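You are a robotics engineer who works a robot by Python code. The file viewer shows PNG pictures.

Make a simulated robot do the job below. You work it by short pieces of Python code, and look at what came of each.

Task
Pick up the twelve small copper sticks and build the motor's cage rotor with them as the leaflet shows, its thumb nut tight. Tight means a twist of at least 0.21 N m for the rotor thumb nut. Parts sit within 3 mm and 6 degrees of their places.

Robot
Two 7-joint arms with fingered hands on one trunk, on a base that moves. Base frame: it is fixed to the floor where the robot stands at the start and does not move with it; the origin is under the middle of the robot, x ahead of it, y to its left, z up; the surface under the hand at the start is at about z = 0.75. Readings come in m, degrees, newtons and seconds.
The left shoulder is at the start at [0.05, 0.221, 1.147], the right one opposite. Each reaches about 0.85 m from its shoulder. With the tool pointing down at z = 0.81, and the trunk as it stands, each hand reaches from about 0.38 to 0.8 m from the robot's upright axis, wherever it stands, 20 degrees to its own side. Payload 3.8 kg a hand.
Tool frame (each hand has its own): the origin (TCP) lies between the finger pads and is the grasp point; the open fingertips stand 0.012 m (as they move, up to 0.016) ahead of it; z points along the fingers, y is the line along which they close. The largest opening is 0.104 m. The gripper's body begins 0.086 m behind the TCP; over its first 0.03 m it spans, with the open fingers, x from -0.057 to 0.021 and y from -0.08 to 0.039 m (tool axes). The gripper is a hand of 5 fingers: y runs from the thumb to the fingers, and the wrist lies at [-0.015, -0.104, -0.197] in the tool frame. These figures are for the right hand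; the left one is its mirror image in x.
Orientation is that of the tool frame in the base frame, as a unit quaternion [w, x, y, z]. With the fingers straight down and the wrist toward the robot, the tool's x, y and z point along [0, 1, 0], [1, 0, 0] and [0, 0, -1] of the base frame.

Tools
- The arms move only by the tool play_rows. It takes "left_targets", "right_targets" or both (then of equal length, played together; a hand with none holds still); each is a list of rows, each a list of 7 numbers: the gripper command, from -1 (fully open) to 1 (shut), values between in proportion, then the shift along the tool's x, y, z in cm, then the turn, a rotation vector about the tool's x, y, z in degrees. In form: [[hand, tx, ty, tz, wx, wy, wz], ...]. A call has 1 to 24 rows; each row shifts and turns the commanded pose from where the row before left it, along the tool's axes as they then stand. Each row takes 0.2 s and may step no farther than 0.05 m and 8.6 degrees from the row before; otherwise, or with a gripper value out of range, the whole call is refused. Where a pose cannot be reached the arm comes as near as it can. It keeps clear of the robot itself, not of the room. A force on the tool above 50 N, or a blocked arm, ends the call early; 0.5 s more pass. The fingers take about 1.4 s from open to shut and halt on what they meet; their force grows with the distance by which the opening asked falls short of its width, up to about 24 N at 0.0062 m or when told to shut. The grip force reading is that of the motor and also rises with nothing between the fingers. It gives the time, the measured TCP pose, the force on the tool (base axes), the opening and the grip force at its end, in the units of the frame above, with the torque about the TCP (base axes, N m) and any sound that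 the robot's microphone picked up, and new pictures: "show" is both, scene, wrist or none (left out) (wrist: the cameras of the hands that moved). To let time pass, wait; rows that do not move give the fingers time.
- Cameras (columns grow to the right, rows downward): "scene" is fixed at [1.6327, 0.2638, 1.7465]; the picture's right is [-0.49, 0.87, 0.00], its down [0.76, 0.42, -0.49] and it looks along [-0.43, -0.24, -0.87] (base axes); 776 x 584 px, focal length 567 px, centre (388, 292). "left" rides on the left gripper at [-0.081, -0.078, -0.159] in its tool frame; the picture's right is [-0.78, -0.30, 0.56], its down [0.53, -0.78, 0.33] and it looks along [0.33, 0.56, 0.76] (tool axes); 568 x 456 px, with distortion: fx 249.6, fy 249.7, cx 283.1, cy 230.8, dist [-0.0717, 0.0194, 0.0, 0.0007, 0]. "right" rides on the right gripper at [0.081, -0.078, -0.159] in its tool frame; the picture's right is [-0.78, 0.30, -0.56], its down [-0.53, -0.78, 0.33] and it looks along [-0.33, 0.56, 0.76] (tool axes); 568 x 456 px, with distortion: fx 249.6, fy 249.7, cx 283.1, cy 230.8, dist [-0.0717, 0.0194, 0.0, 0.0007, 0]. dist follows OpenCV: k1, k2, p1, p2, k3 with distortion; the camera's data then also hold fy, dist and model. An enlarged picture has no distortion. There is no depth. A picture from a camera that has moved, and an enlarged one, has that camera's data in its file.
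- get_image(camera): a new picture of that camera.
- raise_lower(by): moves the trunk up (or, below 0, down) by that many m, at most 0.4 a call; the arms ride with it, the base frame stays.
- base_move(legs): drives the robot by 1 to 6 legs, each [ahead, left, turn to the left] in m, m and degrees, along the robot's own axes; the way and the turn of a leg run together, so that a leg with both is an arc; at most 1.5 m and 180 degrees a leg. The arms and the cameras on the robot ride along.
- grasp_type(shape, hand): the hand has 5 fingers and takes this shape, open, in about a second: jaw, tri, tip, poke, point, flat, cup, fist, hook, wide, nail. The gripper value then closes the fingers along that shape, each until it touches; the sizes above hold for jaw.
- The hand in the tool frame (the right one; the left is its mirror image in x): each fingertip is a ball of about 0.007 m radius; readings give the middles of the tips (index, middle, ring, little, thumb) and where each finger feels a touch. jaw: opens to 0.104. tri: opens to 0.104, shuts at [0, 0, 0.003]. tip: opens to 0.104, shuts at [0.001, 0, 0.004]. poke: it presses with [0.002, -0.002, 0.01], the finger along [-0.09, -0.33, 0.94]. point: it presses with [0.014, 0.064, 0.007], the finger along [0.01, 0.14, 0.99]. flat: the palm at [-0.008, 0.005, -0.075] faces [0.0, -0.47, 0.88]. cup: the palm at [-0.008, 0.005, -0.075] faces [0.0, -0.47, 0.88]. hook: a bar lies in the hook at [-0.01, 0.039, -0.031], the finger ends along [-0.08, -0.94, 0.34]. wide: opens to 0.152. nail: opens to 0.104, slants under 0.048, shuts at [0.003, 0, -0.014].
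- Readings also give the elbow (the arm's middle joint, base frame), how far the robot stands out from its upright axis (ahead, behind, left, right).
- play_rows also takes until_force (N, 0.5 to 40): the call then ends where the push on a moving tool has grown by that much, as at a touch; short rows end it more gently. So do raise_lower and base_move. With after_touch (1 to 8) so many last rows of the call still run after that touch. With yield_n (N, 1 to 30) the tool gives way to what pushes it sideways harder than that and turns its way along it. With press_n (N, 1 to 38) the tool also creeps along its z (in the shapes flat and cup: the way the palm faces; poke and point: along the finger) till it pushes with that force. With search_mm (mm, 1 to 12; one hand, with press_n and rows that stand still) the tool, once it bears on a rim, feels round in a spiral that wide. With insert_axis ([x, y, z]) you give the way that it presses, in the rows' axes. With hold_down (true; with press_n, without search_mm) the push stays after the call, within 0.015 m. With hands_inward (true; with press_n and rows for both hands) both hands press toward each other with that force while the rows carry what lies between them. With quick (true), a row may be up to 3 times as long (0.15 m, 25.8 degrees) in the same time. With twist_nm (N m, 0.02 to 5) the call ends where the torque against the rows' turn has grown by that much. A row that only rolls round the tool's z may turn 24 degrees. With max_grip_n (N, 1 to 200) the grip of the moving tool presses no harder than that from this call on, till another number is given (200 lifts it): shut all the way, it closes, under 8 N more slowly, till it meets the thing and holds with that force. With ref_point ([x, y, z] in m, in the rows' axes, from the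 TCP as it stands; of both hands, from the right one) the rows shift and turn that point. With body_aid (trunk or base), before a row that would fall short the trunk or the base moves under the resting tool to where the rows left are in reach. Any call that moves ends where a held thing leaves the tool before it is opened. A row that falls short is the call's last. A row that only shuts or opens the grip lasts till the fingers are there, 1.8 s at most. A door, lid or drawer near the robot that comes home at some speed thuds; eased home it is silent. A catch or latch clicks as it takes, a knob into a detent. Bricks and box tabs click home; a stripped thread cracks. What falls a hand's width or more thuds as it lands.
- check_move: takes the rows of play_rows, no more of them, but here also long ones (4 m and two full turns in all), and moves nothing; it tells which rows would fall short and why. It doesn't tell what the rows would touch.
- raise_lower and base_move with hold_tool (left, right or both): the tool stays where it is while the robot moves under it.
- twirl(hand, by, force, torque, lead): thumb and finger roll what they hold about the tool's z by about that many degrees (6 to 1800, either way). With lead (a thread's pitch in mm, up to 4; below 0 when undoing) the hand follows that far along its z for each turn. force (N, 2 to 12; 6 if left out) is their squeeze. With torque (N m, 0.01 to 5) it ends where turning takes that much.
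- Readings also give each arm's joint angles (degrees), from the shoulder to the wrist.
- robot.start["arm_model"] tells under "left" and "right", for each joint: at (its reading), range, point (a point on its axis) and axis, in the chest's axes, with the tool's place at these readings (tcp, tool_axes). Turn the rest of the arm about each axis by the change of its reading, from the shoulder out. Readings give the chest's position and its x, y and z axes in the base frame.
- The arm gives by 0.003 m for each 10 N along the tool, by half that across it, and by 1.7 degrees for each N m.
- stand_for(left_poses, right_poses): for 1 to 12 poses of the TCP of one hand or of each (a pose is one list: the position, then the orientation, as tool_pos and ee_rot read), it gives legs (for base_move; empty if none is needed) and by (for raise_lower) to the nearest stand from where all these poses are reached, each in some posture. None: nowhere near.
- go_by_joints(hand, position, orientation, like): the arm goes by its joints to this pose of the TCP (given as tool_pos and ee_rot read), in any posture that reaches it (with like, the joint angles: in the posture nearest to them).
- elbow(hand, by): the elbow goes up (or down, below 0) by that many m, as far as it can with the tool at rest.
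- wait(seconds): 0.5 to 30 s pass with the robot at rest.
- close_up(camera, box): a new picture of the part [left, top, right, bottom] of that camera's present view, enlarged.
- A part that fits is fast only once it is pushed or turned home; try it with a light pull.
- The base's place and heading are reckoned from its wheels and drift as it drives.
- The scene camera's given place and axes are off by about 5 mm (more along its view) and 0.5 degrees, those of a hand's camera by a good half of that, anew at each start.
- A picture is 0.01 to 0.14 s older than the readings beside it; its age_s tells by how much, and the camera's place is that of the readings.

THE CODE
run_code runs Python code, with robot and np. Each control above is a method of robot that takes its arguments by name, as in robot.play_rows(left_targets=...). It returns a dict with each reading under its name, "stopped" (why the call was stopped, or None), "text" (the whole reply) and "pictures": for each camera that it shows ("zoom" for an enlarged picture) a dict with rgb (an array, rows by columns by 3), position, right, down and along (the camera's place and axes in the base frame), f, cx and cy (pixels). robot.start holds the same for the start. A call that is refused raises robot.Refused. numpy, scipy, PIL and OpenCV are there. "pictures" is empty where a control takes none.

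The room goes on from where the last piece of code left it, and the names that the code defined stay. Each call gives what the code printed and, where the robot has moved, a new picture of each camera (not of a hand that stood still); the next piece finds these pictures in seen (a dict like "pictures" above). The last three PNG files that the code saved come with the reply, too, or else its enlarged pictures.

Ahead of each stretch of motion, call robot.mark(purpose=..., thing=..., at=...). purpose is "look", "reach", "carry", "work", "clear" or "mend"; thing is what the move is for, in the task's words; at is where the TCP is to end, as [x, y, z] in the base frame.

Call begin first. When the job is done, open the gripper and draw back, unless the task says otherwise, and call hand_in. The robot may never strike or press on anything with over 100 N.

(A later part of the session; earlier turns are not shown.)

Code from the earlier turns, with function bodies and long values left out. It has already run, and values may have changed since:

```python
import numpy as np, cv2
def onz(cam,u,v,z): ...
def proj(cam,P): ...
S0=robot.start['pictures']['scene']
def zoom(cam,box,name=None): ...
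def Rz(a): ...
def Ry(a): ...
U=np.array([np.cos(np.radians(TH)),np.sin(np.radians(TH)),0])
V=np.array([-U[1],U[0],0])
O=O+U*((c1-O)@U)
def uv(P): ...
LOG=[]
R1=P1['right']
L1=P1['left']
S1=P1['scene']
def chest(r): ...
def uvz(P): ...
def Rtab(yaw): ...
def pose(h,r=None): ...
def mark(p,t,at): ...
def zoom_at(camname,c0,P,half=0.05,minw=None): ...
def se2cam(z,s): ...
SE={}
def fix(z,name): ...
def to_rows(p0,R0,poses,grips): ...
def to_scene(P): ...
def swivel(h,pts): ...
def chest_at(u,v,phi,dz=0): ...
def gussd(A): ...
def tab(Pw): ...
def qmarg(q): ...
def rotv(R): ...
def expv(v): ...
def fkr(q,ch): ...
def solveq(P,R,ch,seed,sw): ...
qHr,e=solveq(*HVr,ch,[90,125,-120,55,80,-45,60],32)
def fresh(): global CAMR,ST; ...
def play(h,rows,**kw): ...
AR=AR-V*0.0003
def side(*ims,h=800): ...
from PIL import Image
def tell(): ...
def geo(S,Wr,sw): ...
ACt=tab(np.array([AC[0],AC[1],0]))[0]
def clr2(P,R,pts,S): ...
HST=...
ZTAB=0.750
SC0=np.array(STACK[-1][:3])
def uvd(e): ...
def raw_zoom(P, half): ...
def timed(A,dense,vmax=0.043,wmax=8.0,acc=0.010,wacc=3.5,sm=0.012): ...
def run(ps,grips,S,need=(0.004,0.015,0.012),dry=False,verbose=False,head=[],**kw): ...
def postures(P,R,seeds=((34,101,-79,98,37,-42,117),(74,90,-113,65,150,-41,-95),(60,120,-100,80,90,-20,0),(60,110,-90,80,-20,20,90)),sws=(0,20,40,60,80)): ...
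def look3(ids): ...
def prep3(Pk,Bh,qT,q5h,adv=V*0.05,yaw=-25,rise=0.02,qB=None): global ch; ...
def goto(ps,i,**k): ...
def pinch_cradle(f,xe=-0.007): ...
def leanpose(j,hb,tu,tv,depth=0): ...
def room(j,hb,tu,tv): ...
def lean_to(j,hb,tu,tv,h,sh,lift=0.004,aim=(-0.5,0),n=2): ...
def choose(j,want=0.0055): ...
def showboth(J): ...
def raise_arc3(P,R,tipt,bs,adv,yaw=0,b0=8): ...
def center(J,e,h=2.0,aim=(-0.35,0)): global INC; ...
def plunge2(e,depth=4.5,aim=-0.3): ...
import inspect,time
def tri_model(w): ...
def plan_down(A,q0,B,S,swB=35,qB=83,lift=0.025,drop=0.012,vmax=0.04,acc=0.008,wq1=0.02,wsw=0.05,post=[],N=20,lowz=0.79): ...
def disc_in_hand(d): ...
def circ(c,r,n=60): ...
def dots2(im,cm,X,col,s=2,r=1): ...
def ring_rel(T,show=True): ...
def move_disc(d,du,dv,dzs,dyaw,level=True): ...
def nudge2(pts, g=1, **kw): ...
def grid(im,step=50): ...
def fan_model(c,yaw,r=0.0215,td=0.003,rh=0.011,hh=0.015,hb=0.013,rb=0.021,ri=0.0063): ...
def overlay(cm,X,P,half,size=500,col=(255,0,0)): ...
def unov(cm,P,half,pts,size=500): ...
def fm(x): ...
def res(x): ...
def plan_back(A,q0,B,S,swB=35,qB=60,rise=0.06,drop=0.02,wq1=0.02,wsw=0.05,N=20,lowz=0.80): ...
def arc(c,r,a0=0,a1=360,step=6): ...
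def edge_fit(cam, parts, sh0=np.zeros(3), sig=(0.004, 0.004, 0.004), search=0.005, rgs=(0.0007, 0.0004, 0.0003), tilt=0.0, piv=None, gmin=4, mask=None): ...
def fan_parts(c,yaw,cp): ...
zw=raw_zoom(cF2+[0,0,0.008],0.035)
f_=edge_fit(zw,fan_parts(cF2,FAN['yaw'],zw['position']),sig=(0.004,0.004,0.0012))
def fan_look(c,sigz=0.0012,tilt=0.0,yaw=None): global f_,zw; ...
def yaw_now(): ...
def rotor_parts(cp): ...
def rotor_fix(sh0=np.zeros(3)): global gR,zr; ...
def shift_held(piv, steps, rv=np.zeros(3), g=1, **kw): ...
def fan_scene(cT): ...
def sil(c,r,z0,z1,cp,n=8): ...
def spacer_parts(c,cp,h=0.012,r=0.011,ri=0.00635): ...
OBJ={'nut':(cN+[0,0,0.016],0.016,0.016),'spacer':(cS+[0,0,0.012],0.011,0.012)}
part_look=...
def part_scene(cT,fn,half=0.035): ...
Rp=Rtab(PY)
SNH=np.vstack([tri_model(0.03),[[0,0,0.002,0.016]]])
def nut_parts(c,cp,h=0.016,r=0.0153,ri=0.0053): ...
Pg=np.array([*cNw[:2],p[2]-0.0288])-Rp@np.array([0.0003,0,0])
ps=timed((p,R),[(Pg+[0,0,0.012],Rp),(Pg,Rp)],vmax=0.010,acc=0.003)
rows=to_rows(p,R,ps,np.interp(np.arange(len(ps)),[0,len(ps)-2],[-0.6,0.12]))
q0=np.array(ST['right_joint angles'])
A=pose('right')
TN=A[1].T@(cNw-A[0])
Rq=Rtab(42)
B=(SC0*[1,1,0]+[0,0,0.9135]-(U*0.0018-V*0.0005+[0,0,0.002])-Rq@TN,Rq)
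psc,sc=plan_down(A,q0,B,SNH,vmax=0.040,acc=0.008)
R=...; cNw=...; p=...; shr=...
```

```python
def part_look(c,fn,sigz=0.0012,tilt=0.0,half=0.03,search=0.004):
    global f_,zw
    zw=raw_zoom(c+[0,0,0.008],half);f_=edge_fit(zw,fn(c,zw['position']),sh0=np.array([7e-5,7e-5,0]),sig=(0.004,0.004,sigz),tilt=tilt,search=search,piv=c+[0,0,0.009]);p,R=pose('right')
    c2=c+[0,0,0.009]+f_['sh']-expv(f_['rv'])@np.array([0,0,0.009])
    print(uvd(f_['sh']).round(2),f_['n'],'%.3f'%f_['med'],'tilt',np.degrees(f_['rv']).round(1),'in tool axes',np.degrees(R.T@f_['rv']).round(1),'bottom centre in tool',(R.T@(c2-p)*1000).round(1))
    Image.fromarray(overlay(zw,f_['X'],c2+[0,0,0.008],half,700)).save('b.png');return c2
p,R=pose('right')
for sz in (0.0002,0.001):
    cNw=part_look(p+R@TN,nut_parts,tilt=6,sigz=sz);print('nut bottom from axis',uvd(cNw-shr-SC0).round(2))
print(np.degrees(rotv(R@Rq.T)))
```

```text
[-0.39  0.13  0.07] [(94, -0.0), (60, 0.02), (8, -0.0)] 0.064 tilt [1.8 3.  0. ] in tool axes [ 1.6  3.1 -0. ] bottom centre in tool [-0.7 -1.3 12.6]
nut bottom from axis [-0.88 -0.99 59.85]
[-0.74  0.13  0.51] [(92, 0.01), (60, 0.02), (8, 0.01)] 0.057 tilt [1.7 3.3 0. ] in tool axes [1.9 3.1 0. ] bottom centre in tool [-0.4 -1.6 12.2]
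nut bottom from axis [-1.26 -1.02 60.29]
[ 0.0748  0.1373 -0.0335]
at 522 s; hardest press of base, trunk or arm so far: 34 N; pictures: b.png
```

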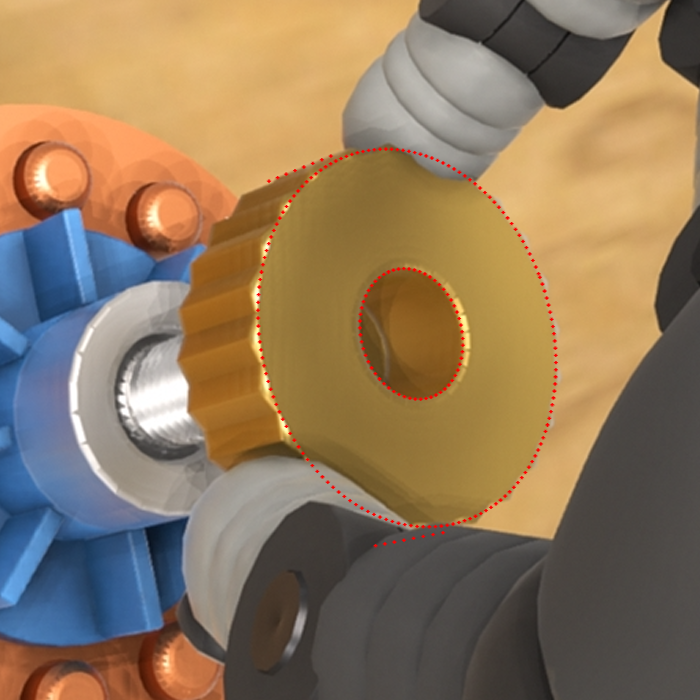

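```python
p,R=pose('right');rvc=-R@np.radians([0.9,2.3,0]);mark('carry','rotor thumb nut',p-[0,0,0.008])
shift_held(cNw,[(0.5,0.5,-1.0,0.45),(0.9,0.9,-2.6,0.85),(1.0,1.0,-3.8,1)],rvc)
def nut_now():
    global cNw,shr
    p,R=pose('right');cNw=part_look(p+R@(TN+[0.0005,-0.0003,0]),nut_parts,tilt=6,sigz=0.0005);shr=rotor_fix(shr+1e-5);print('nut bottom from axis',uvd(cNw-shr-SC0).round(2),'hand tilt',np.degrees(rotv(R@Rtab(yaw_now()).T)).round(1),'yaw %.1f'%yaw_now(),'TCP from axis',uvd(p-shr-SC0).round(1));part_scene(cNw-shr,nut_parts)
nut_now()
```

```text
track [ 2.0837 -1.0495  1.552 ] [ 0.0711  0.1375 -0.1047]
 t 523.0 None F [0.3, 0.1, -0.9] None op 0.0266 gf 10.1 tips [[0.0015, 0.0185, 0.0042], [0.0001, -0.0205, 0.0033]] [array([1.2509, 0.5939, 0.9148]), array([1.2228, 0.5668, 0.9151])] touch [[-0.0011, 0.0152, 0.004], None, None, None, [-0.0016, -0.0167, 0.0032]]
[-0.46  0.08  0.37] [(99, 0.0), (60, 0.03), (9, 0.0)] 0.067 tilt [0.3 1.5 0. ] in tool axes [ 1.1  1.  -0. ] bottom centre in tool [-0.5 -1.6 12.3]
  rotor seen at [-2.06  0.5  -2.64] [(60, 0.03), (9, -0.25), (20, 0.03)] 0.047
nut bottom from axis [-0.38 -0.11 58.09] hand tilt [-1.2 -1.8 -0. ] yaw 42.0 TCP from axis [ 0.   1.5 70.4]
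scene [-0.87 -0.46 58.11] [(29, 0.03), (0, 0.24), (2, -0.02)] 0.197
at 523 s; hardest press of base, trunk or arm so far: 34 N; pictures: scene, b.png, a.png
```

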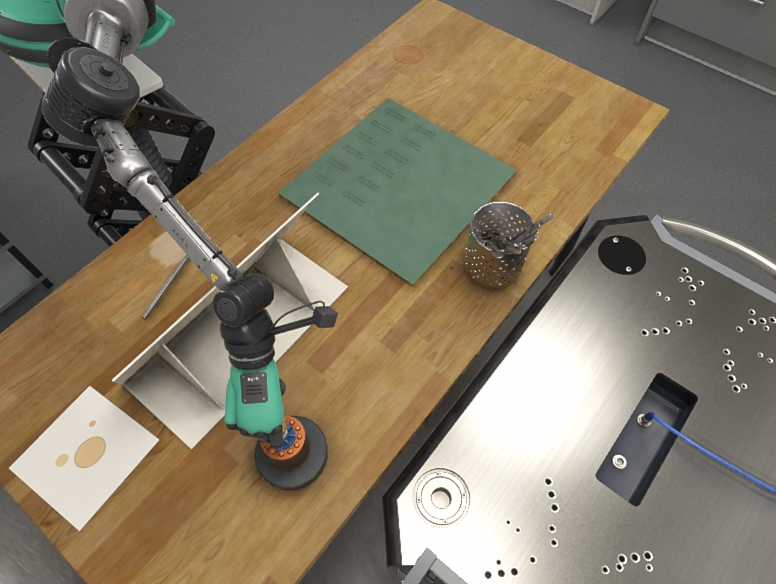

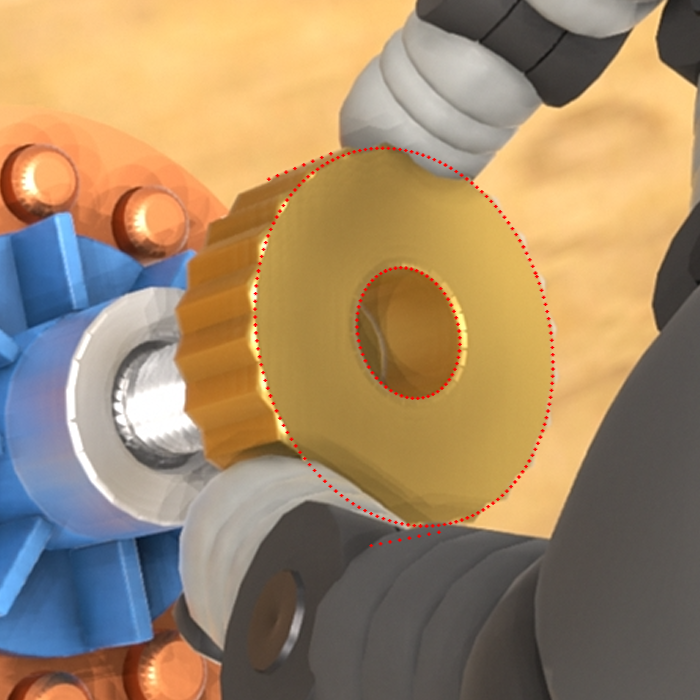

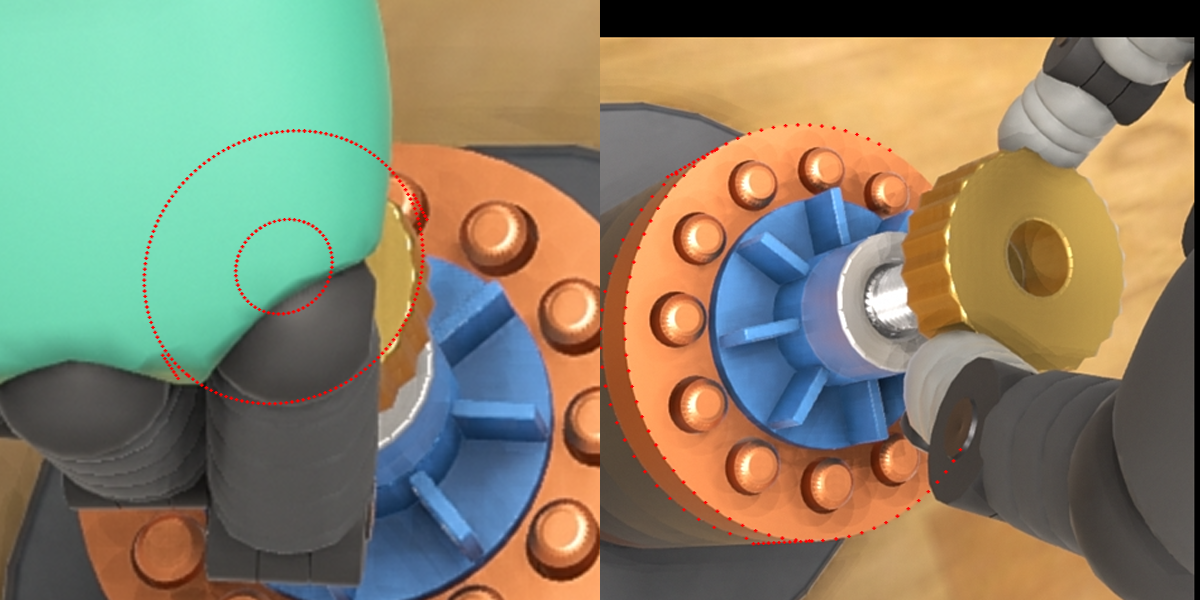

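```python
mark('carry','rotor thumb nut',pose('right')[0]-[0,0,0.007])
nudge2([(0.4,0.2,-z_,0) for z_ in (1.2,2.6,4,5,6,7,8,9)],until_force=2.5);nut_now()
```

```text
track [0. 0. 0.] [0. 0. 0.]
 t 524.5 stopped in row 5 (right hand): the held thing left the tool; the commanded pose is now the measured one F [-0.3, 0.8, 0.2] None op 0.0067 gf 0.0 tips [[0.0001, 0.0107, 0.0036], [0.0, -0.0105, 0.0033]] [array([1.2469, 0.5869, 0.9101]), array([1.2312, 0.5727, 0.9101])] touch None
   ['stopped in row 5 (right hand): the held thing left the tool; the commanded pose is now the measured one']
[ 3.27 -1.23 -0.02] [(20, 0.01), (14, -0.01), (1, 0.08)] 0.130 tilt [ 1.8 -2.5  0. ] in tool axes [-3.1  0.2  0.1] bottom centre in tool [-4.1  1.  12.8]
  rotor seen at [-1.8   0.23 -2.22] [(63, 0.02), (8, -0.26), (18, 0.04)] 0.052
nut bottom from axis [ 4.57 -1.55 52.1 ] hand tilt [-1.3 -1.8 -0. ] yaw 42.0 TCP from axis [ 0.7  1.1 64.7]
scene [ 2.78 -2.08 52.1 ] [(18, 0.02), (1, 0.12), (9, -0.02)] 0.194
at 525 s; hardest press of base, trunk or arm so far: 34 N; pictures: scene, right, b.png, a.png
```

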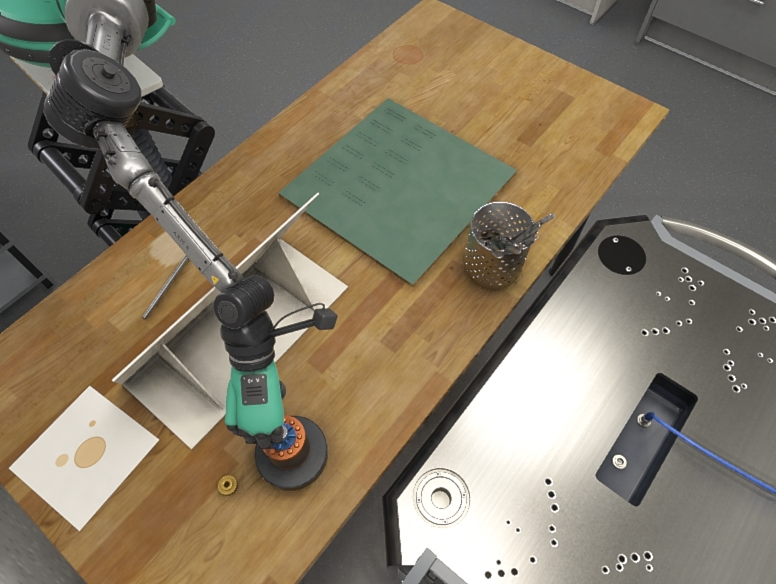

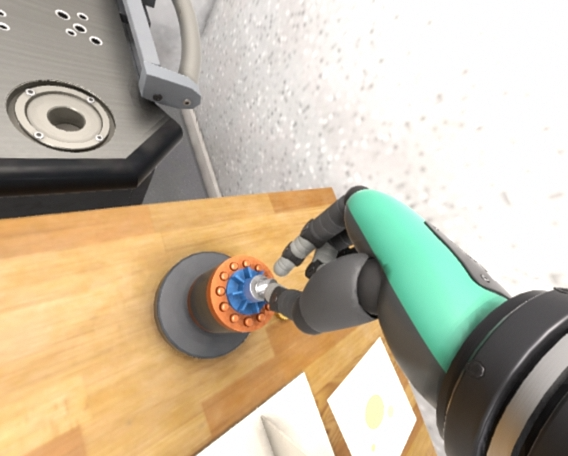

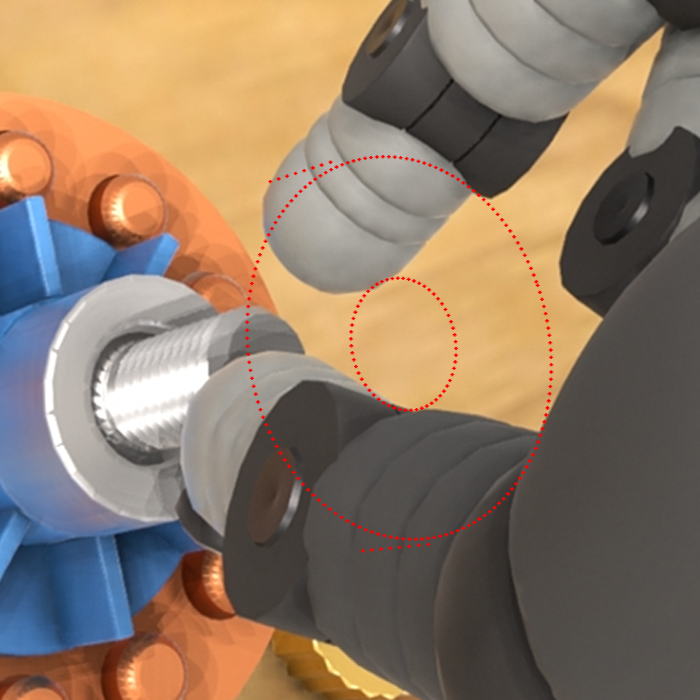

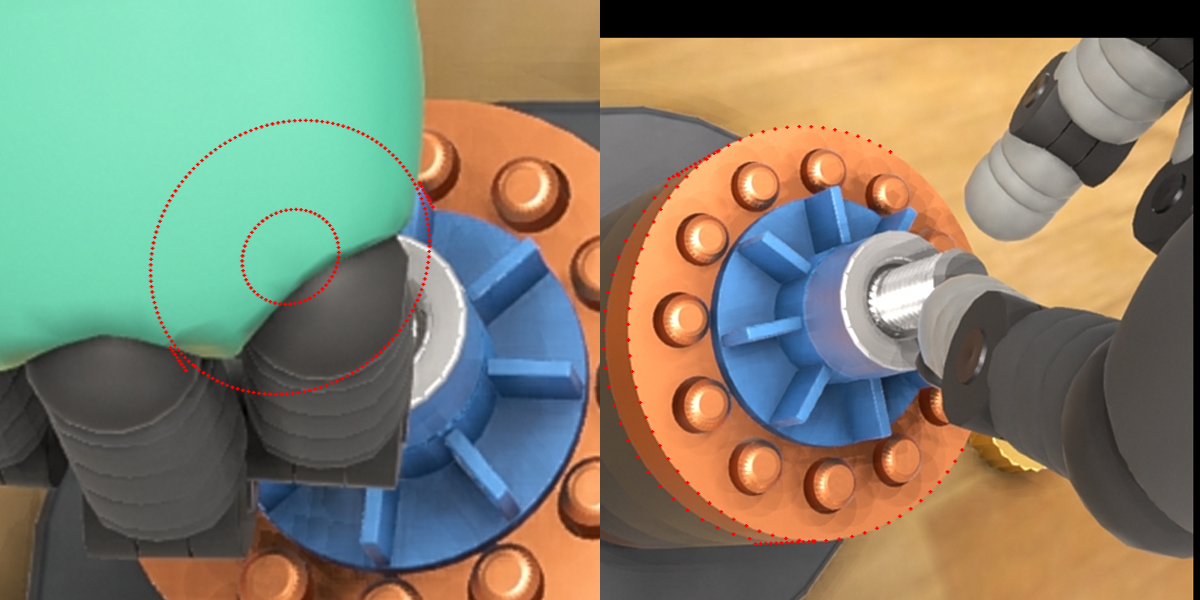

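```python
print(ST['text'][-900:])
c0=fix(S0,'scene');Pn=onz(c0,227,484,0.76);print(uv(Pn))
zs=fix(zoom_at('scene',c0,Pn,0.04),'scene');zs2=fix(zoom_at('scene',c0,Pn,0.04),'scene')
Image.fromarray(np.hstack([overlay(zs,Pn[None],Pn,0.03,700),overlay(zs2,Pn[None],Pn,0.09,700)])).save('a.png')
```

```text
-0.001]
right_force: [-0.3, 0.8, 0.2]
right_ft_torque: [0.0, 0.0, -0.03]
right_opening: 0.0067
right_gripper_force: 0.0
right_shape: tip
right_fingertips: [[0.0001, 0.0107, 0.0036], [-0.009, -0.0042, -0.0481], [-0.0248, -0.0074, -0.0558], [-0.0359, -0.0082, -0.0624], [0.0, -0.0105, 0.0033]]
right_joint angles: [79.2, 131.5, -120.1, 53.1, 88.5, -42.1, 63.1]
right_elbow: [1.3377, -0.3807, 1.2297]
right joints allow a turn about the tool's z of: [40.0, -60.0]
trunk travel left (down, up): [-0.273, 0.184]
robot x, y, heading: [1.0662, -0.7726, 161.9]
stands out: [0.577, 0.377, 0.49, 0.893]
chest position: [1.0709, -0.7728, 1.202]
chest axes: [[-0.9472, 0.3076, -0.0902], [-0.3089, -0.9511, -0.0001], [-0.0858, 0.0278, 0.9959]]
hardest press of base, trunk or arm so far: 34 N
stops so far: 2
stopped in row 5 (right hand): the held thing left the tool; the commanded pose is now the measured one
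[1.345  0.5244]
at 525 s; hardest press of base, trunk or arm so far: 34 N; pictures: a.png
```

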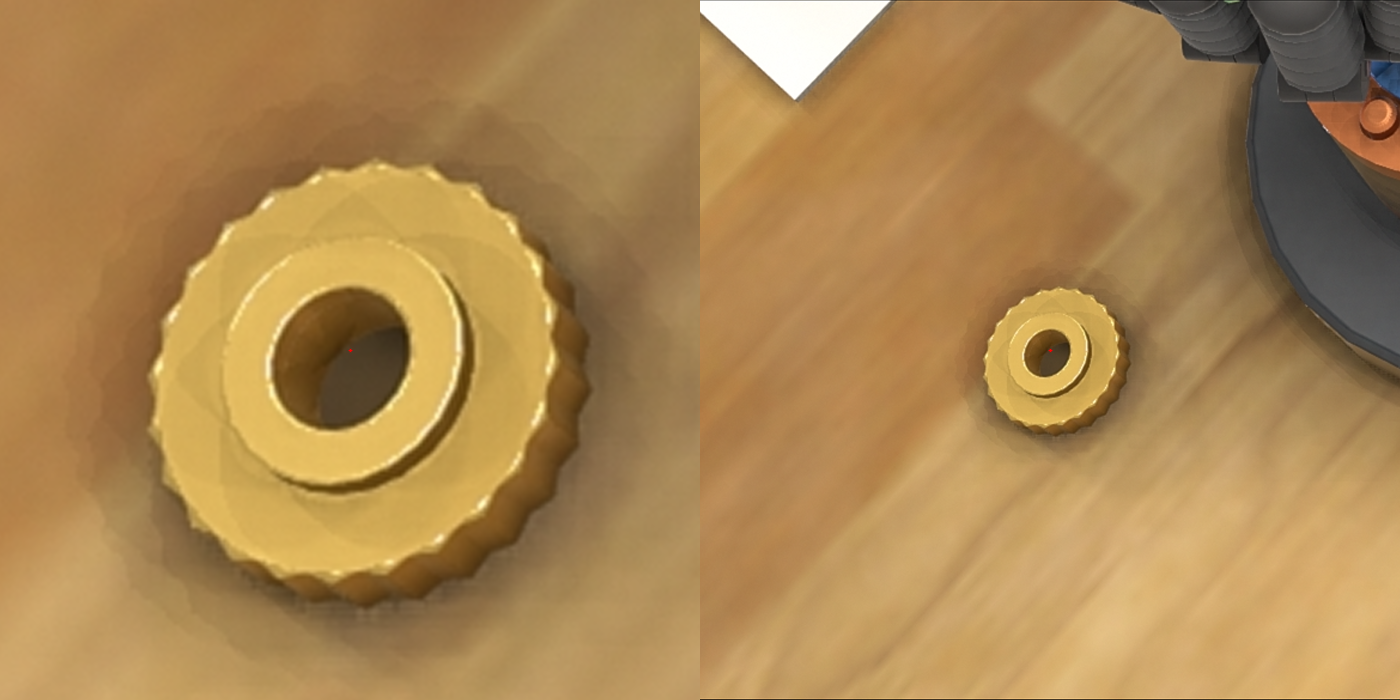

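```python
cl=robot.get_image(camera='left')['pictures']['left'];cs=robot.get_image(camera='scene')['pictures']['scene']
z1=zoom('scene',[0,0,400,400])
Image.fromarray(side(cl['rgb'],z1['rgb'],h=700)).save('a.png')
print('left tcp',uvz(np.array(ST['left_tool_pos'])),'cam along',uvd(np.array(cl['along'])/1000))
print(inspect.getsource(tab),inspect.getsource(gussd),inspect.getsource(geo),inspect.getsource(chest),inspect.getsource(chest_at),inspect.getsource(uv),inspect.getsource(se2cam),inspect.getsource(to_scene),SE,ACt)
ch=chest(ST)
for yaw in (30,50,70,90): print(yaw);postures(np.array([*Pn[:2],0.762]),Rtab(yaw),seeds=(qHr,),sws=(30,60,90))
```

```text
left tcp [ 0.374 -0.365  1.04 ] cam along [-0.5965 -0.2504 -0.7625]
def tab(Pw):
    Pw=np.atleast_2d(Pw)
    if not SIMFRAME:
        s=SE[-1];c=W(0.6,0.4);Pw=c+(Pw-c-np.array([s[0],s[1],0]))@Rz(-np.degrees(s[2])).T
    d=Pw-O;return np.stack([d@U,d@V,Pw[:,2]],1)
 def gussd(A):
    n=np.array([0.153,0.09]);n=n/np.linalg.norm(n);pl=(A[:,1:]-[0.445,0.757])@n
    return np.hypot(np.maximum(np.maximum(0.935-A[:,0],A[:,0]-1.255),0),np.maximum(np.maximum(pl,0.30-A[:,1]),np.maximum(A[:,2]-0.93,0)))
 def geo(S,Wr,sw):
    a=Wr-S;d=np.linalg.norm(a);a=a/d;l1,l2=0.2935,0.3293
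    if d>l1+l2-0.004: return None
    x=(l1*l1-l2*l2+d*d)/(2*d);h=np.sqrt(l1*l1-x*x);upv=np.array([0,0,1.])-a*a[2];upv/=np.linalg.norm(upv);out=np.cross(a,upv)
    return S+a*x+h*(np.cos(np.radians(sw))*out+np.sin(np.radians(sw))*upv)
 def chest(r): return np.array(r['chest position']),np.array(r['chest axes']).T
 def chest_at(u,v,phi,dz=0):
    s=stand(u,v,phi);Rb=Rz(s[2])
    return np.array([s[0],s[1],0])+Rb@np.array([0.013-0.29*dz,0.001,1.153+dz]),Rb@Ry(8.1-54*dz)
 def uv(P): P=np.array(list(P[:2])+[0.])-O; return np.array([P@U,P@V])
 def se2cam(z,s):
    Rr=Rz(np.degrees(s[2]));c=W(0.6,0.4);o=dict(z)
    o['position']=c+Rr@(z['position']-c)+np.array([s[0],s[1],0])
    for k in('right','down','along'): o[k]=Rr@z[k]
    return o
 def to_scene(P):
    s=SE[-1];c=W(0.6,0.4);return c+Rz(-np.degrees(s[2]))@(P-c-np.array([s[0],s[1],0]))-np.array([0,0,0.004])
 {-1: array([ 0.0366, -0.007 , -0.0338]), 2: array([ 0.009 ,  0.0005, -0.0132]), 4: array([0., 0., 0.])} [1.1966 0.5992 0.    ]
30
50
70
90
at 525 s; hardest press of base, trunk or arm so far: 34 N; pictures: a.png
```

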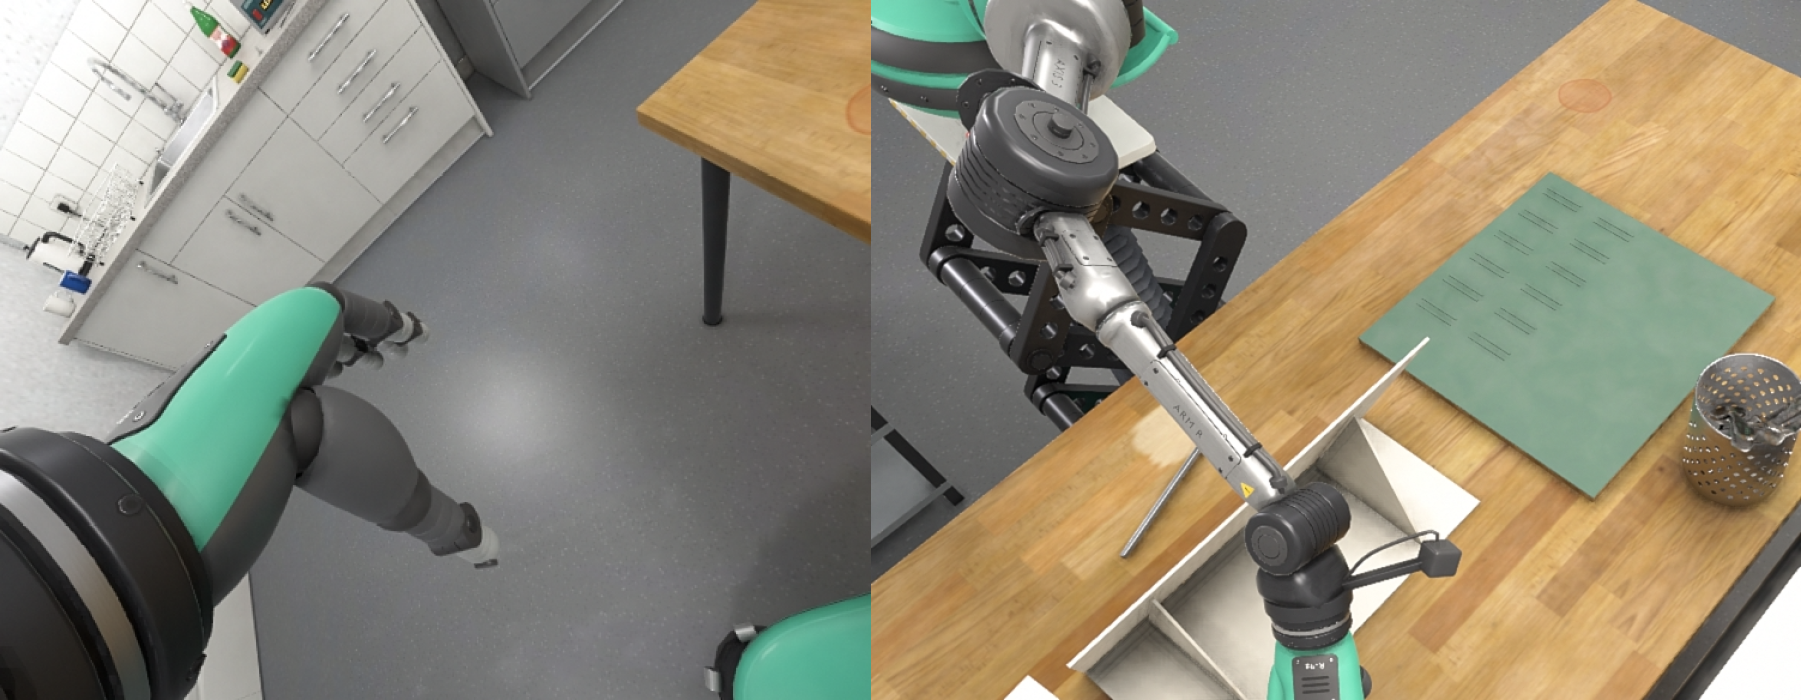

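```python
c0=fix(S0,'scene');z2=fix(zoom('scene',[0,200,160,320]),'scene');Image.fromarray(grid(z2['rgb'])).save('a.png')
for nm,(x,y) in dict(foot=(50,284),post_top=(0,234),tray_l=(0,300),tray_a=(20,266)).items():
    print(nm,[(z_,uv(onz(c0,x,y,z_)).round(2).tolist()) for z_ in (0,0.12,0.3,0.6)])
print('table edge',[uv(onz(c0,x,y,0.75)).round(3).tolist() for x,y in ((0,333),(200,178),(432,0))],'right end',[uv(onz(c0,x,y,0.75)).round(3).tolist() for x,y in ((0,482),(83,584))],'far edge',[uv(onz(c0,x,y,0.75)).round(3).tolist() for x,y in ((300,584),(668,110))])
print('paper',[uv(onz(c0,x,y,0.75)).round(3).tolist() for x,y in ((10,467),(90,387),(159,440),(79,529))],'pen',[uv(onz(c0,x,y,0.755)).round(3).tolist() for x,y in ((145,317),(187,257))])
print('leaflet',[uv(onz(c0,x,y,z_)).round(3).tolist() for x,y,z_ in ((113,379,1.016),(318,194,1.016),(193,448,0.756),(347,287,0.756))])
print('robot',uv(np.array(ST['robot x, y, heading'][:2])),ST['stands out'])
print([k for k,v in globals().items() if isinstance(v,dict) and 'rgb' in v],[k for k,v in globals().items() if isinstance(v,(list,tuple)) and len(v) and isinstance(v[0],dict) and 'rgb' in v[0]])
import glob,os;print(len(glob.glob('*.png')),sorted(glob.glob('*.png'))[:40],os.getcwd())
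```

```text
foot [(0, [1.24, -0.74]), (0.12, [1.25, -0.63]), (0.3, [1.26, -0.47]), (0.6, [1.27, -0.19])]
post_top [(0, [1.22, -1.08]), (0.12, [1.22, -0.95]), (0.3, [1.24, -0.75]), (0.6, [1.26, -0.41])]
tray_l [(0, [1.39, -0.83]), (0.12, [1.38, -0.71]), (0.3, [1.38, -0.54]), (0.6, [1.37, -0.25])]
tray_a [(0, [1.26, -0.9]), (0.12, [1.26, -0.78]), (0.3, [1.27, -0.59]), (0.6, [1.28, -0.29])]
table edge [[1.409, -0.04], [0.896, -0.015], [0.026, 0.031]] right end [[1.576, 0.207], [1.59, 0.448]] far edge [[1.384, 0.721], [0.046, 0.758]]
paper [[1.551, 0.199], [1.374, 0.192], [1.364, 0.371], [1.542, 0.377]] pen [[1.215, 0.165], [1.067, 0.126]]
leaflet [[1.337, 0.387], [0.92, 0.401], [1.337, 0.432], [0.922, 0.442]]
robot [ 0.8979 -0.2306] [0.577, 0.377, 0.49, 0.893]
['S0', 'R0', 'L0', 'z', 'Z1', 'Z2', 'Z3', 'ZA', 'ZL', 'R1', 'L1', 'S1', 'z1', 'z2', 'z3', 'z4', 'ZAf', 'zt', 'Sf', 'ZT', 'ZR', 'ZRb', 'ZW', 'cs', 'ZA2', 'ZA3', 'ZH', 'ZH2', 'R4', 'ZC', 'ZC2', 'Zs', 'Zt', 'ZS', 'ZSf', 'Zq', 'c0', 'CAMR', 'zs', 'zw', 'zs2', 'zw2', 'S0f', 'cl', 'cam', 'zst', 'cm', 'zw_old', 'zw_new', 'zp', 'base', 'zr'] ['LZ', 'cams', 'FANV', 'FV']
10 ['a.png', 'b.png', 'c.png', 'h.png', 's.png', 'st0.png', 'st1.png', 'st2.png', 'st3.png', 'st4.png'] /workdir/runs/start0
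at 525 s; hardest press of base, trunk or arm so far: 34 N; pictures: a.png
```

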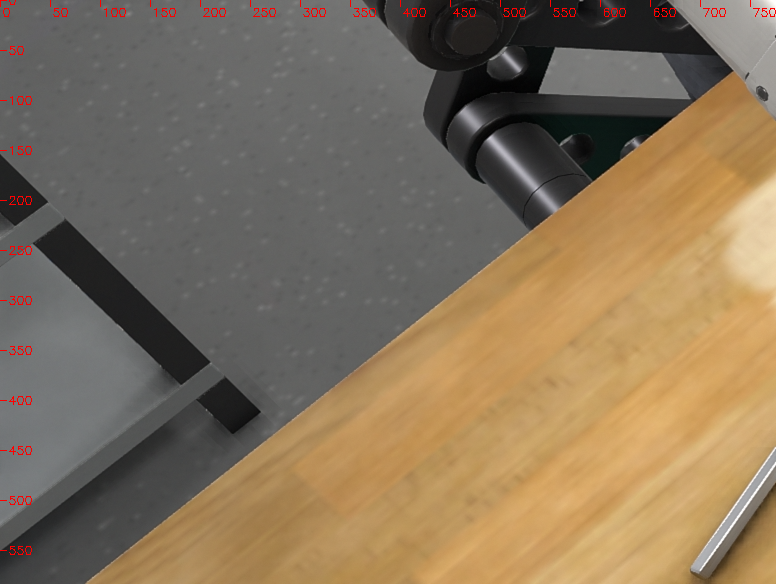

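```python
print('left elbow',uvz(np.array(ST['left_elbow'])).round(3),ST['left_joint angles'])
for L in LOG[:16]: print(L['clock'],L['stands out'],L['robot x, y, heading'],uv(np.array(L['robot x, y, heading'][:2])).round(3),np.round(L['chest position'][2],3),L['stopped'])
ims=[globals()[k]['rgb'] for k in ('S0','S1','R0','L0','R1','L1','R4')]
Image.fromarray(np.vstack([cv2.resize(side(*ims[:2],h=584),(1600,600)),cv2.resize(side(*ims[2:5],h=456),(1600,428)),cv2.resize(side(*ims[5:],cs['rgb'],h=456),(1600,420))])).save('a.png')
```

```text
left elbow [ 0.641 -0.607  1.048] [46.4, 43.0, -25.1, 120.0, 41.2, -100.0, 38.4]
0.0 [0.577, 0.316, 0.536, 0.531] [-0.0014, -0.0023, 0.1] [-0.285  0.348] 1.151 None
10.3 [0.577, 0.391, 0.536, 0.531] [0.7566, -1.0454, 65.0] [ 0.639 -0.552] 1.152 None
12.1 [0.577, 0.391, 0.507, 0.533] [0.7563, -1.0454, 65.0] [ 0.639 -0.552] 1.252 None
19.6 [0.577, 0.391, 0.506, 0.533] [1.1322, -0.8074, 119.9] [ 0.969 -0.254] 1.253 stopped in leg 1: the robot was blocked (the scanner: something stands in the base's way); the commanded pose is now the measured one
20.5 [0.577, 0.391, 0.506, 0.532] [1.1322, -0.8074, 119.9] [ 0.969 -0.254] 1.253 None
24.5 [0.577, 0.391, 0.506, 0.798] [1.1322, -0.8074, 119.9] [ 0.969 -0.254] 1.255 None
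26.5 [0.577, 0.391, 0.506, 0.795] [1.1322, -0.8074, 119.9] [ 0.969 -0.254] 1.255 None
29.8 [0.577, 0.391, 0.506, 0.795] [1.1322, -0.8074, 119.9] [ 0.969 -0.254] 1.255 None
31.4 [0.576, 0.391, 0.506, 0.795] [1.1322, -0.8075, 119.9] [ 0.969 -0.254] 1.255 None
33.0 [0.577, 0.391, 0.507, 0.786] [1.1321, -0.8076, 119.9] [ 0.969 -0.254] 1.256 None
34.9 [0.577, 0.391, 0.506, 0.787] [1.1322, -0.8074, 119.9] [ 0.969 -0.254] 1.254 None
38.6 [0.584, 0.391, 0.506, 0.557] [1.1322, -0.8074, 119.9] [ 0.969 -0.254] 1.254 None
42.9 [0.583, 0.383, 0.506, 0.558] [1.0595, -0.7691, 157.9] [ 0.891 -0.228] 1.254 stopped in leg 2: the robot was blocked (trunk on something outside, right, 0.75 m up); the commanded pose is now the measured one
44.0 [0.585, 0.377, 0.504, 0.56] [1.0661, -0.7723, 161.9] [ 0.898 -0.23 ] 1.254 None
48.1 [0.583, 0.377, 0.488, 0.562] [1.0662, -0.7726, 161.9] [ 0.898 -0.231] 1.197 None
52.5 [0.577, 0.377, 0.488, 0.645] [1.0662, -0.7726, 161.9] [ 0.898 -0.231] 1.197 None
at 525 s; hardest press of base, trunk or arm so far: 34 N; pictures: a.png
```

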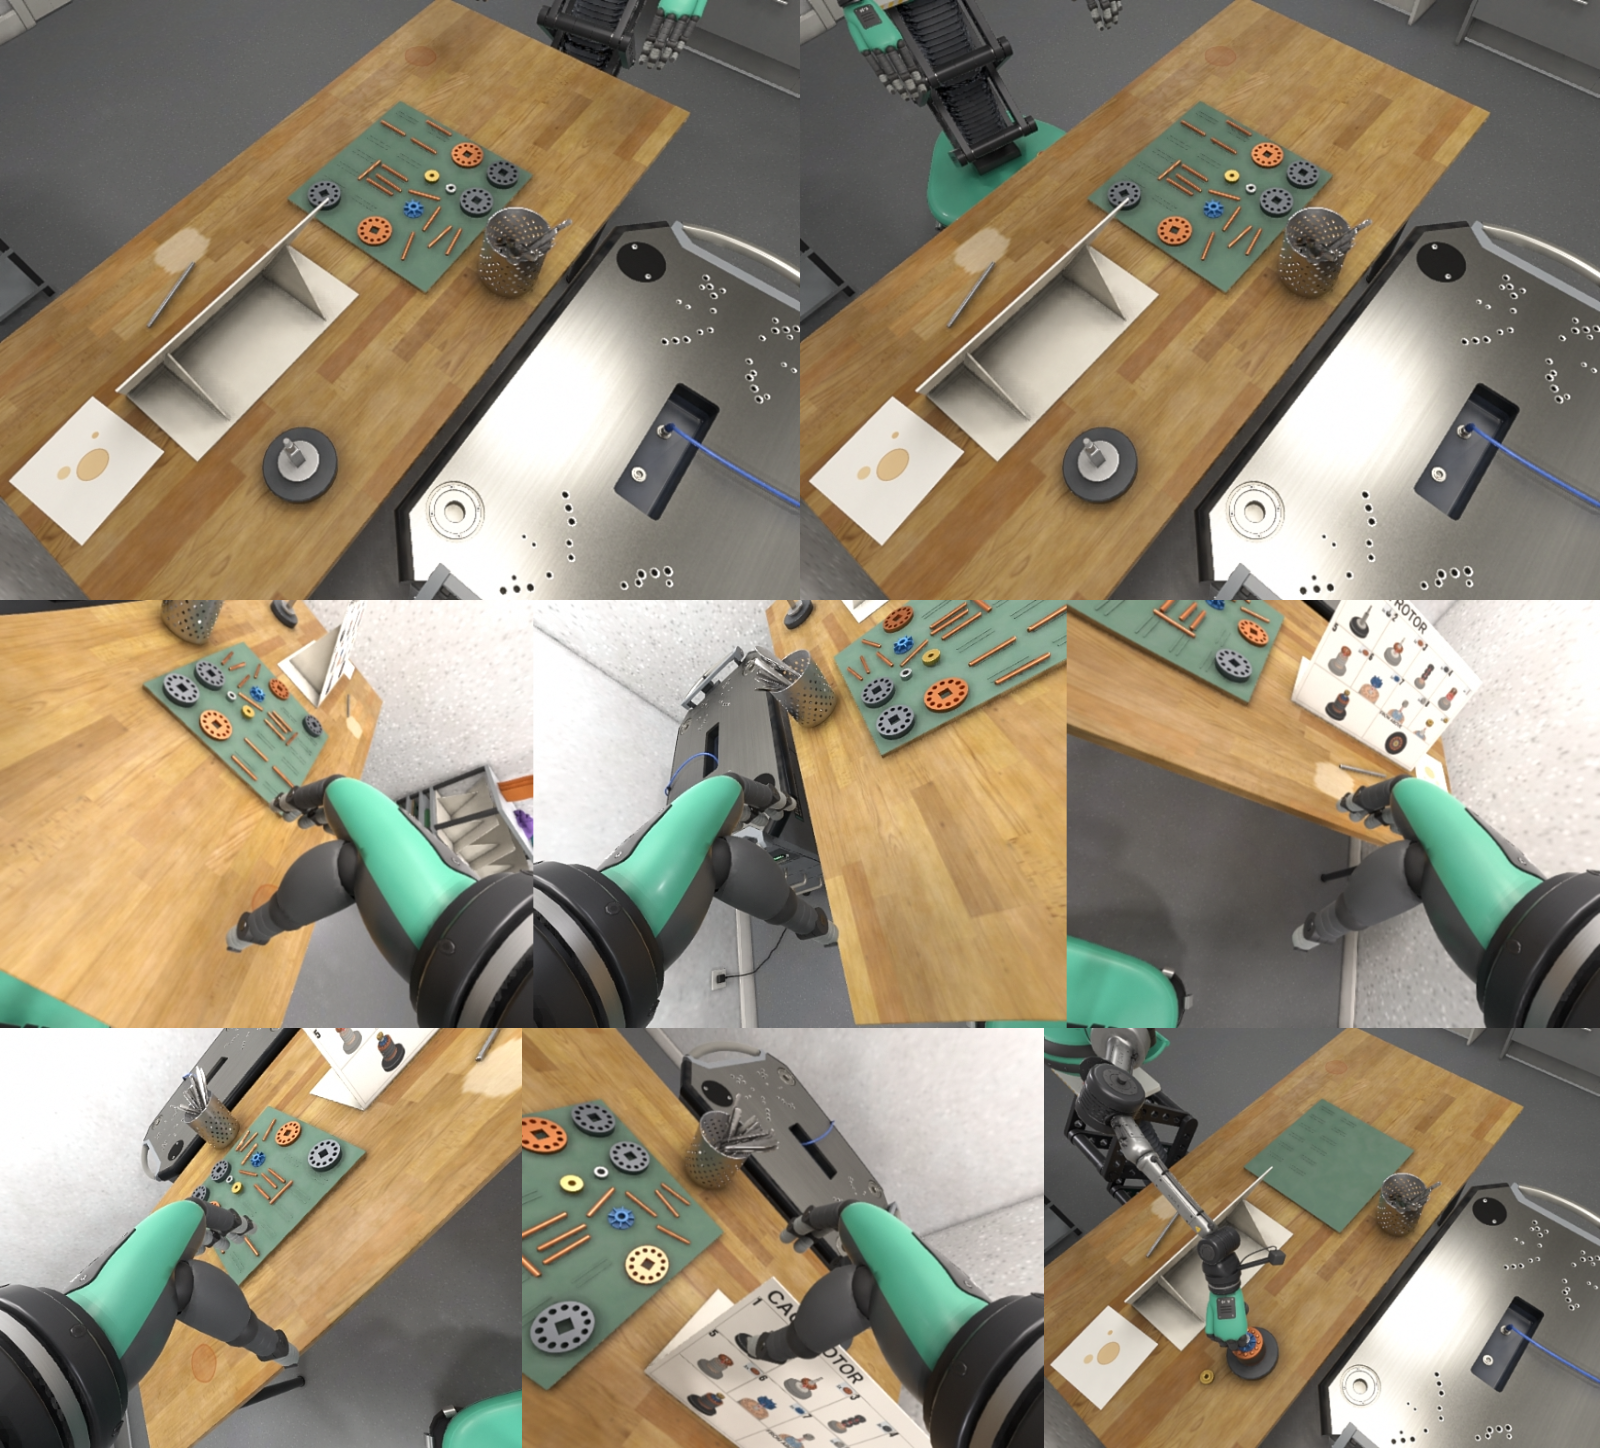

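```python
def floorview(cam,z,u0,u1,v0,v1,s=500):
    us=np.arange(u0,u1,1/s);vs=np.arange(v1,v0,-1/s);UU,VV=np.meshgrid(us,vs);P=O+UU.reshape(-1,1)*U+VV.reshape(-1,1)*V;P[:,2]=z
    q=proj(cam,P);ok=((P-cam['position'])@np.array(cam['along'])>0.35*np.linalg.norm(P-cam['position'],axis=1))
    im=cv2.remap(cam['rgb'],q[:,0].reshape(UU.shape).astype(np.float32),q[:,1].reshape(UU.shape).astype(np.float32),cv2.INTER_LINEAR);im[~ok.reshape(UU.shape)]=0
    for u_ in np.arange(np.ceil(u0*5)/5,u1,0.2): x=int((u_-u0)*s);cv2.line(im,(x,0),(x,len(vs)),(255,255,0),1);cv2.putText(im,'%.1f'%u_,(x+2,12),0,0.45,(255,0,0),1)
    for v_ in np.arange(np.ceil(v0*5)/5,v1,0.2): y=int((v1-v_)*s);cv2.line(im,(0,y),(len(us),y),(255,255,0),1);cv2.putText(im,'%.1f'%v_,(2,y-3),0,0.45,(255,0,0),1)
    return im
a=[floorview(cm,z_,0.1,1.8,-1.1,0.3,400) for cm,z_ in ((S1,0.18),(R1,0.18),(L1,0.18),(R1,0.0))]
Image.fromarray(np.vstack([np.hstack(a[:2]),np.hstack(a[2:])])).save('a.png')
```

```text
at 525 s; hardest press of base, trunk or arm so far: 34 N; pictures: a.png
```

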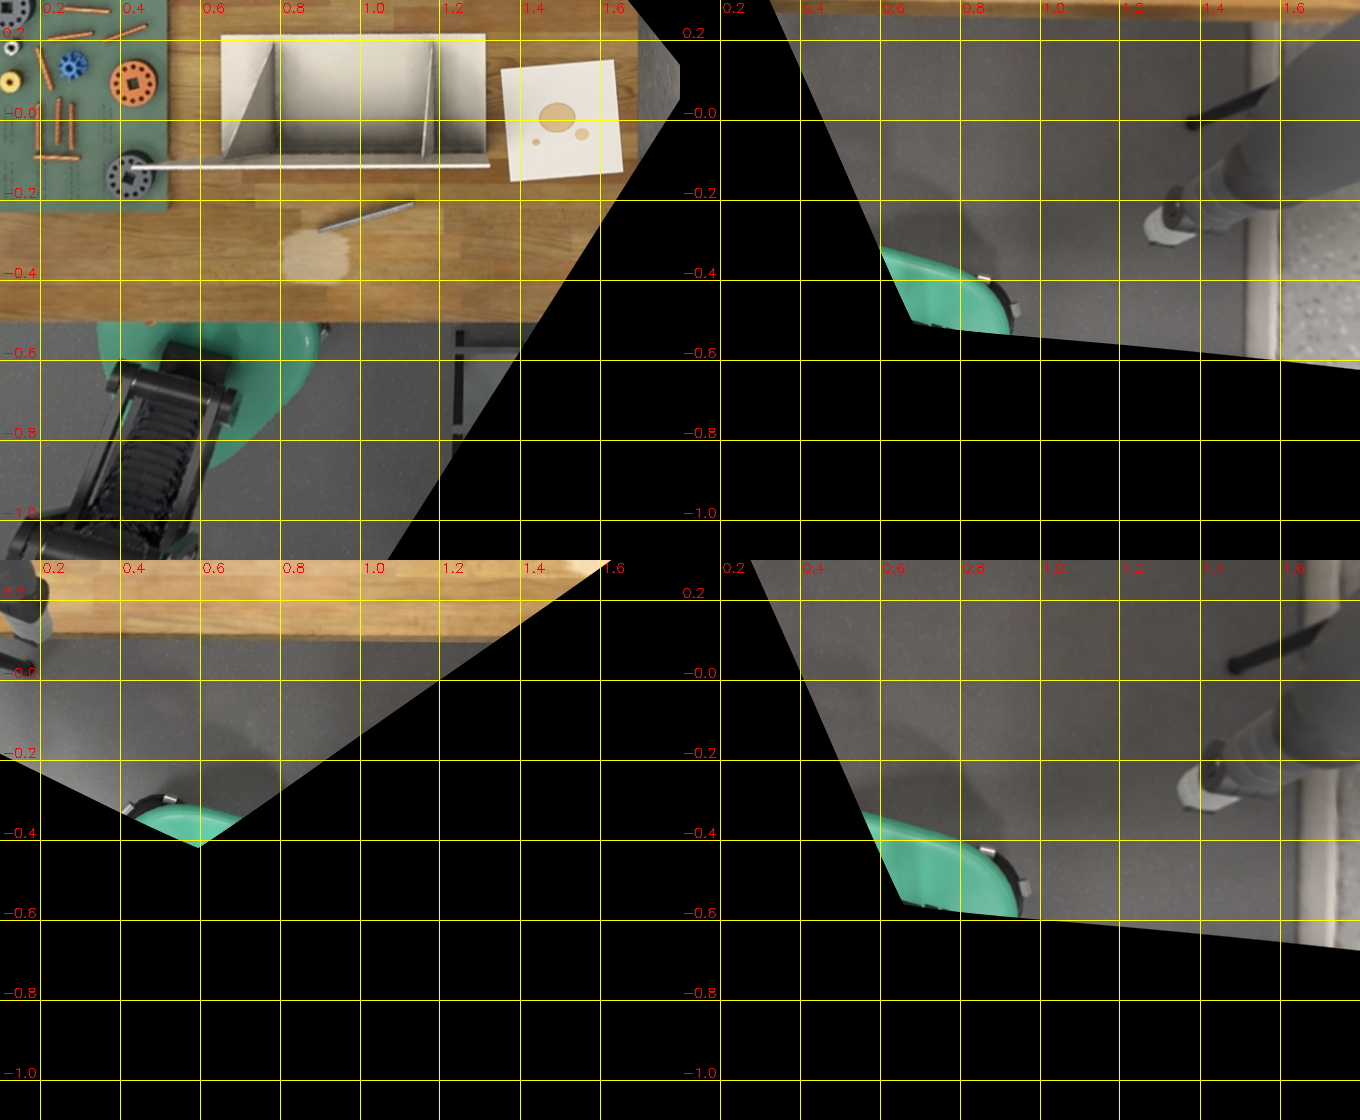

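```python
zs=fix(zoom_at('scene',fix(S0,'scene'),Pn,0.04),'scene');cU=np.array([Pn[0],Pn[1],ZTAB])
def nutup_parts(c,cp): return [arc(c+[0,0,0.011],0.0153,step=2.3),arc(c+[0,0,0.0158],0.0053,step=8),arc(c+[0,0,0.016],0.009,step=6)]
ff=edge_fit(zs,nutup_parts(cU,zs['position']),sh0=np.array([7e-5,7e-5,0]),sig=(0.004,0.004,0.0001),search=0.004);cU=cU+ff['sh'];print(uv(cU),ff['n']);Image.fromarray(overlay(zs,ff['X'],cU,0.03,500)).save('a.png')
CH0=chest(ST);HD=Rz(161.9)@np.array([1.,0,0])
def chb(b,dz=0): return (CH0[0]-HD*b+[0,0,dz],CH0[1])
def tip_model(w):
    y=w/2+0.007;return np.vstack([HST[:11],[[-0.009,-0.003,-0.05,0.008],[-0.012,0.025,-0.035,0.011],[0.001,y,0.004,0.008],[0,-y,0.003,0.008],[0.004,y+0.008,-0.018,0.009],[0.008,0.04+w*0.25,-0.04,0.011],[0,-0.02-w*0.35,-0.025,0.011]]])
def Rpit(beta,th,ro=0):
    # tool z leans by |th| toward bearing beta; th>0: +x side down, th<0: -x side down
    R=Rtab(beta+90) if th>0 else Rtab(beta-90);R=R@Ry(-th)
    return R
for th in (50,-40): R=Rpit(90,th);print(th,uvd(R[:,2]/1000).round(2),uvd(R[:,0]/1000).round(2),uvd(R[:,1]/1000).round(2))
SEEDS=[(34,101,-79,98,37,-42,117),(83,135,-113,54,85,-45,56),(74,90,-113,65,150,-41,-95),(60,110,-90,80,-20,20,90),(60,110,-90,60,-90,-40,-100),(60,110,-90,60,0,-60,-30)]
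def sols(P,R,ch,S,sws=(-30,-15,0,15,30,50)):
    out=[]
    for sw in sws:
        seen_=[]
        for sd in SEEDS:
            q,e=solveq(P,R,ch,np.array(sd,float),sw)
            if e>0.001 or any(abs(q-x).max()<4 for x in seen_): continue
            seen_.append(q);pts=fkr(q,ch)[2];c=clr2(P,R,pts,S);out.append((min(c['fore'],c['leaf'],c['arb']),qmarg(q).min(),swivel('right',pts),q,c))
    return out
ST_=tip_model(0.045);t0=time.time()
for b in (0.2,0.26):
    for beta,th in [(x,-40) for x in (140,155,170)]+[(x,45) for x in (70,90,110,130)]+[(x+90,-1) for x in (90,120,150)]:
        R=Rpit(beta,th);P=cU+[0,0,0.0093]-R@np.array([0,0,0.0035]);o=[x for x in sols(P,R,chb(b),ST_) if x[1]>5];o.sort(key=lambda x:-min(x[0],0.03)-x[1]*0.0003)
        print(b,beta,th,uvz(P+R@HST[0,:3]).round(2),*['| sw%d %s m%d '%(x[2],x[3].round().astype(int),x[1])+' '.join('%s %.3f'%(k_,x[4][k_]) for k_ in ('fore','leaf','arb','low')) for x in o[:2]])
print(time.time()-t0)
```

```text
[1.3458 0.5262] [(66, 0.18), (45, 0.07), (19, 0.29)]
50 [ 0.    0.77 -0.64] [-0.   -0.64 -0.77] [-1.  0.  0.]
-40 [ 0.    0.64 -0.77] [0.   0.77 0.64] [ 1. -0.  0.]
0.2 140 -40 [1.39 0.36 0.9 ]
0.2 155 -40 [1.43 0.37 0.9 ]
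0.2 170 -40 [1.47 0.4  0.9 ]
0.2 70 45 [1.4  0.37 0.91]
0.2 90 45 [1.45 0.4  0.91]
0.2 110 45 [1.49 0.44 0.91]
0.2 130 45 [1.51 0.49 0.91]
0.2 180 -1 [1.36 0.42 0.96] | sw29 [ 107  137 -135   53  118  -19  -13] m9 fore -0.008 leaf 0.012 arb 0.025 low 0.751 | sw14 [ 114  142 -126   53   99  -25   -8] m5 fore -0.007 leaf 0.012 arb 0.025 low 0.751
0.2 210 -1 [1.41 0.45 0.96]
0.2 240 -1 [1.45 0.49 0.96]
0.26 140 -40 [1.39 0.36 0.9 ]
0.26 155 -40 [1.43 0.37 0.9 ]
0.26 170 -40 [1.47 0.4  0.9 ] | sw14 [ 129  137 -136   26  -16   43  137] m9 fore 0.067 leaf 0.072 arb 0.037 low 0.752 | sw0 [ 133  140 -124   26  -33   44  141] m7 fore 0.066 leaf 0.072 arb 0.037 low 0.752
0.26 70 45 [1.4  0.37 0.91]
0.26 90 45 [1.45 0.4  0.91] | sw14 [ 123  142 -132   40  -16   49   17] m5 fore 0.068 leaf 0.058 arb 0.017 low 0.750
0.26 110 45 [1.49 0.44 0.91]
0.26 130 45 [1.51 0.49 0.91]
0.26 180 -1 [1.36 0.42 0.96] | sw29 [ 105  135 -135   61   93  -17   16] m12 fore 0.002 leaf 0.012 arb 0.025 low 0.751 | sw15 [ 113  140 -127   61   81  -24   15] m7 fore 0.003 leaf 0.012 arb 0.025 low 0.751
0.26 210 -1 [1.41 0.45 0.96] | sw14 [ 119  134 -130   40  -47   39  118] m13 fore 0.032 leaf 0.050 arb 0.008 low 0.751 | sw14 [ 119  134 -130   40  133  -39  -62] m13 fore 0.032 leaf 0.050 arb 0.008 low 0.751
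0.26 240 -1 [1.45 0.49 0.96]
181.9476408958435
at 525 s; hardest press of base, trunk or arm so far: 34 N; pictures: a.png
```

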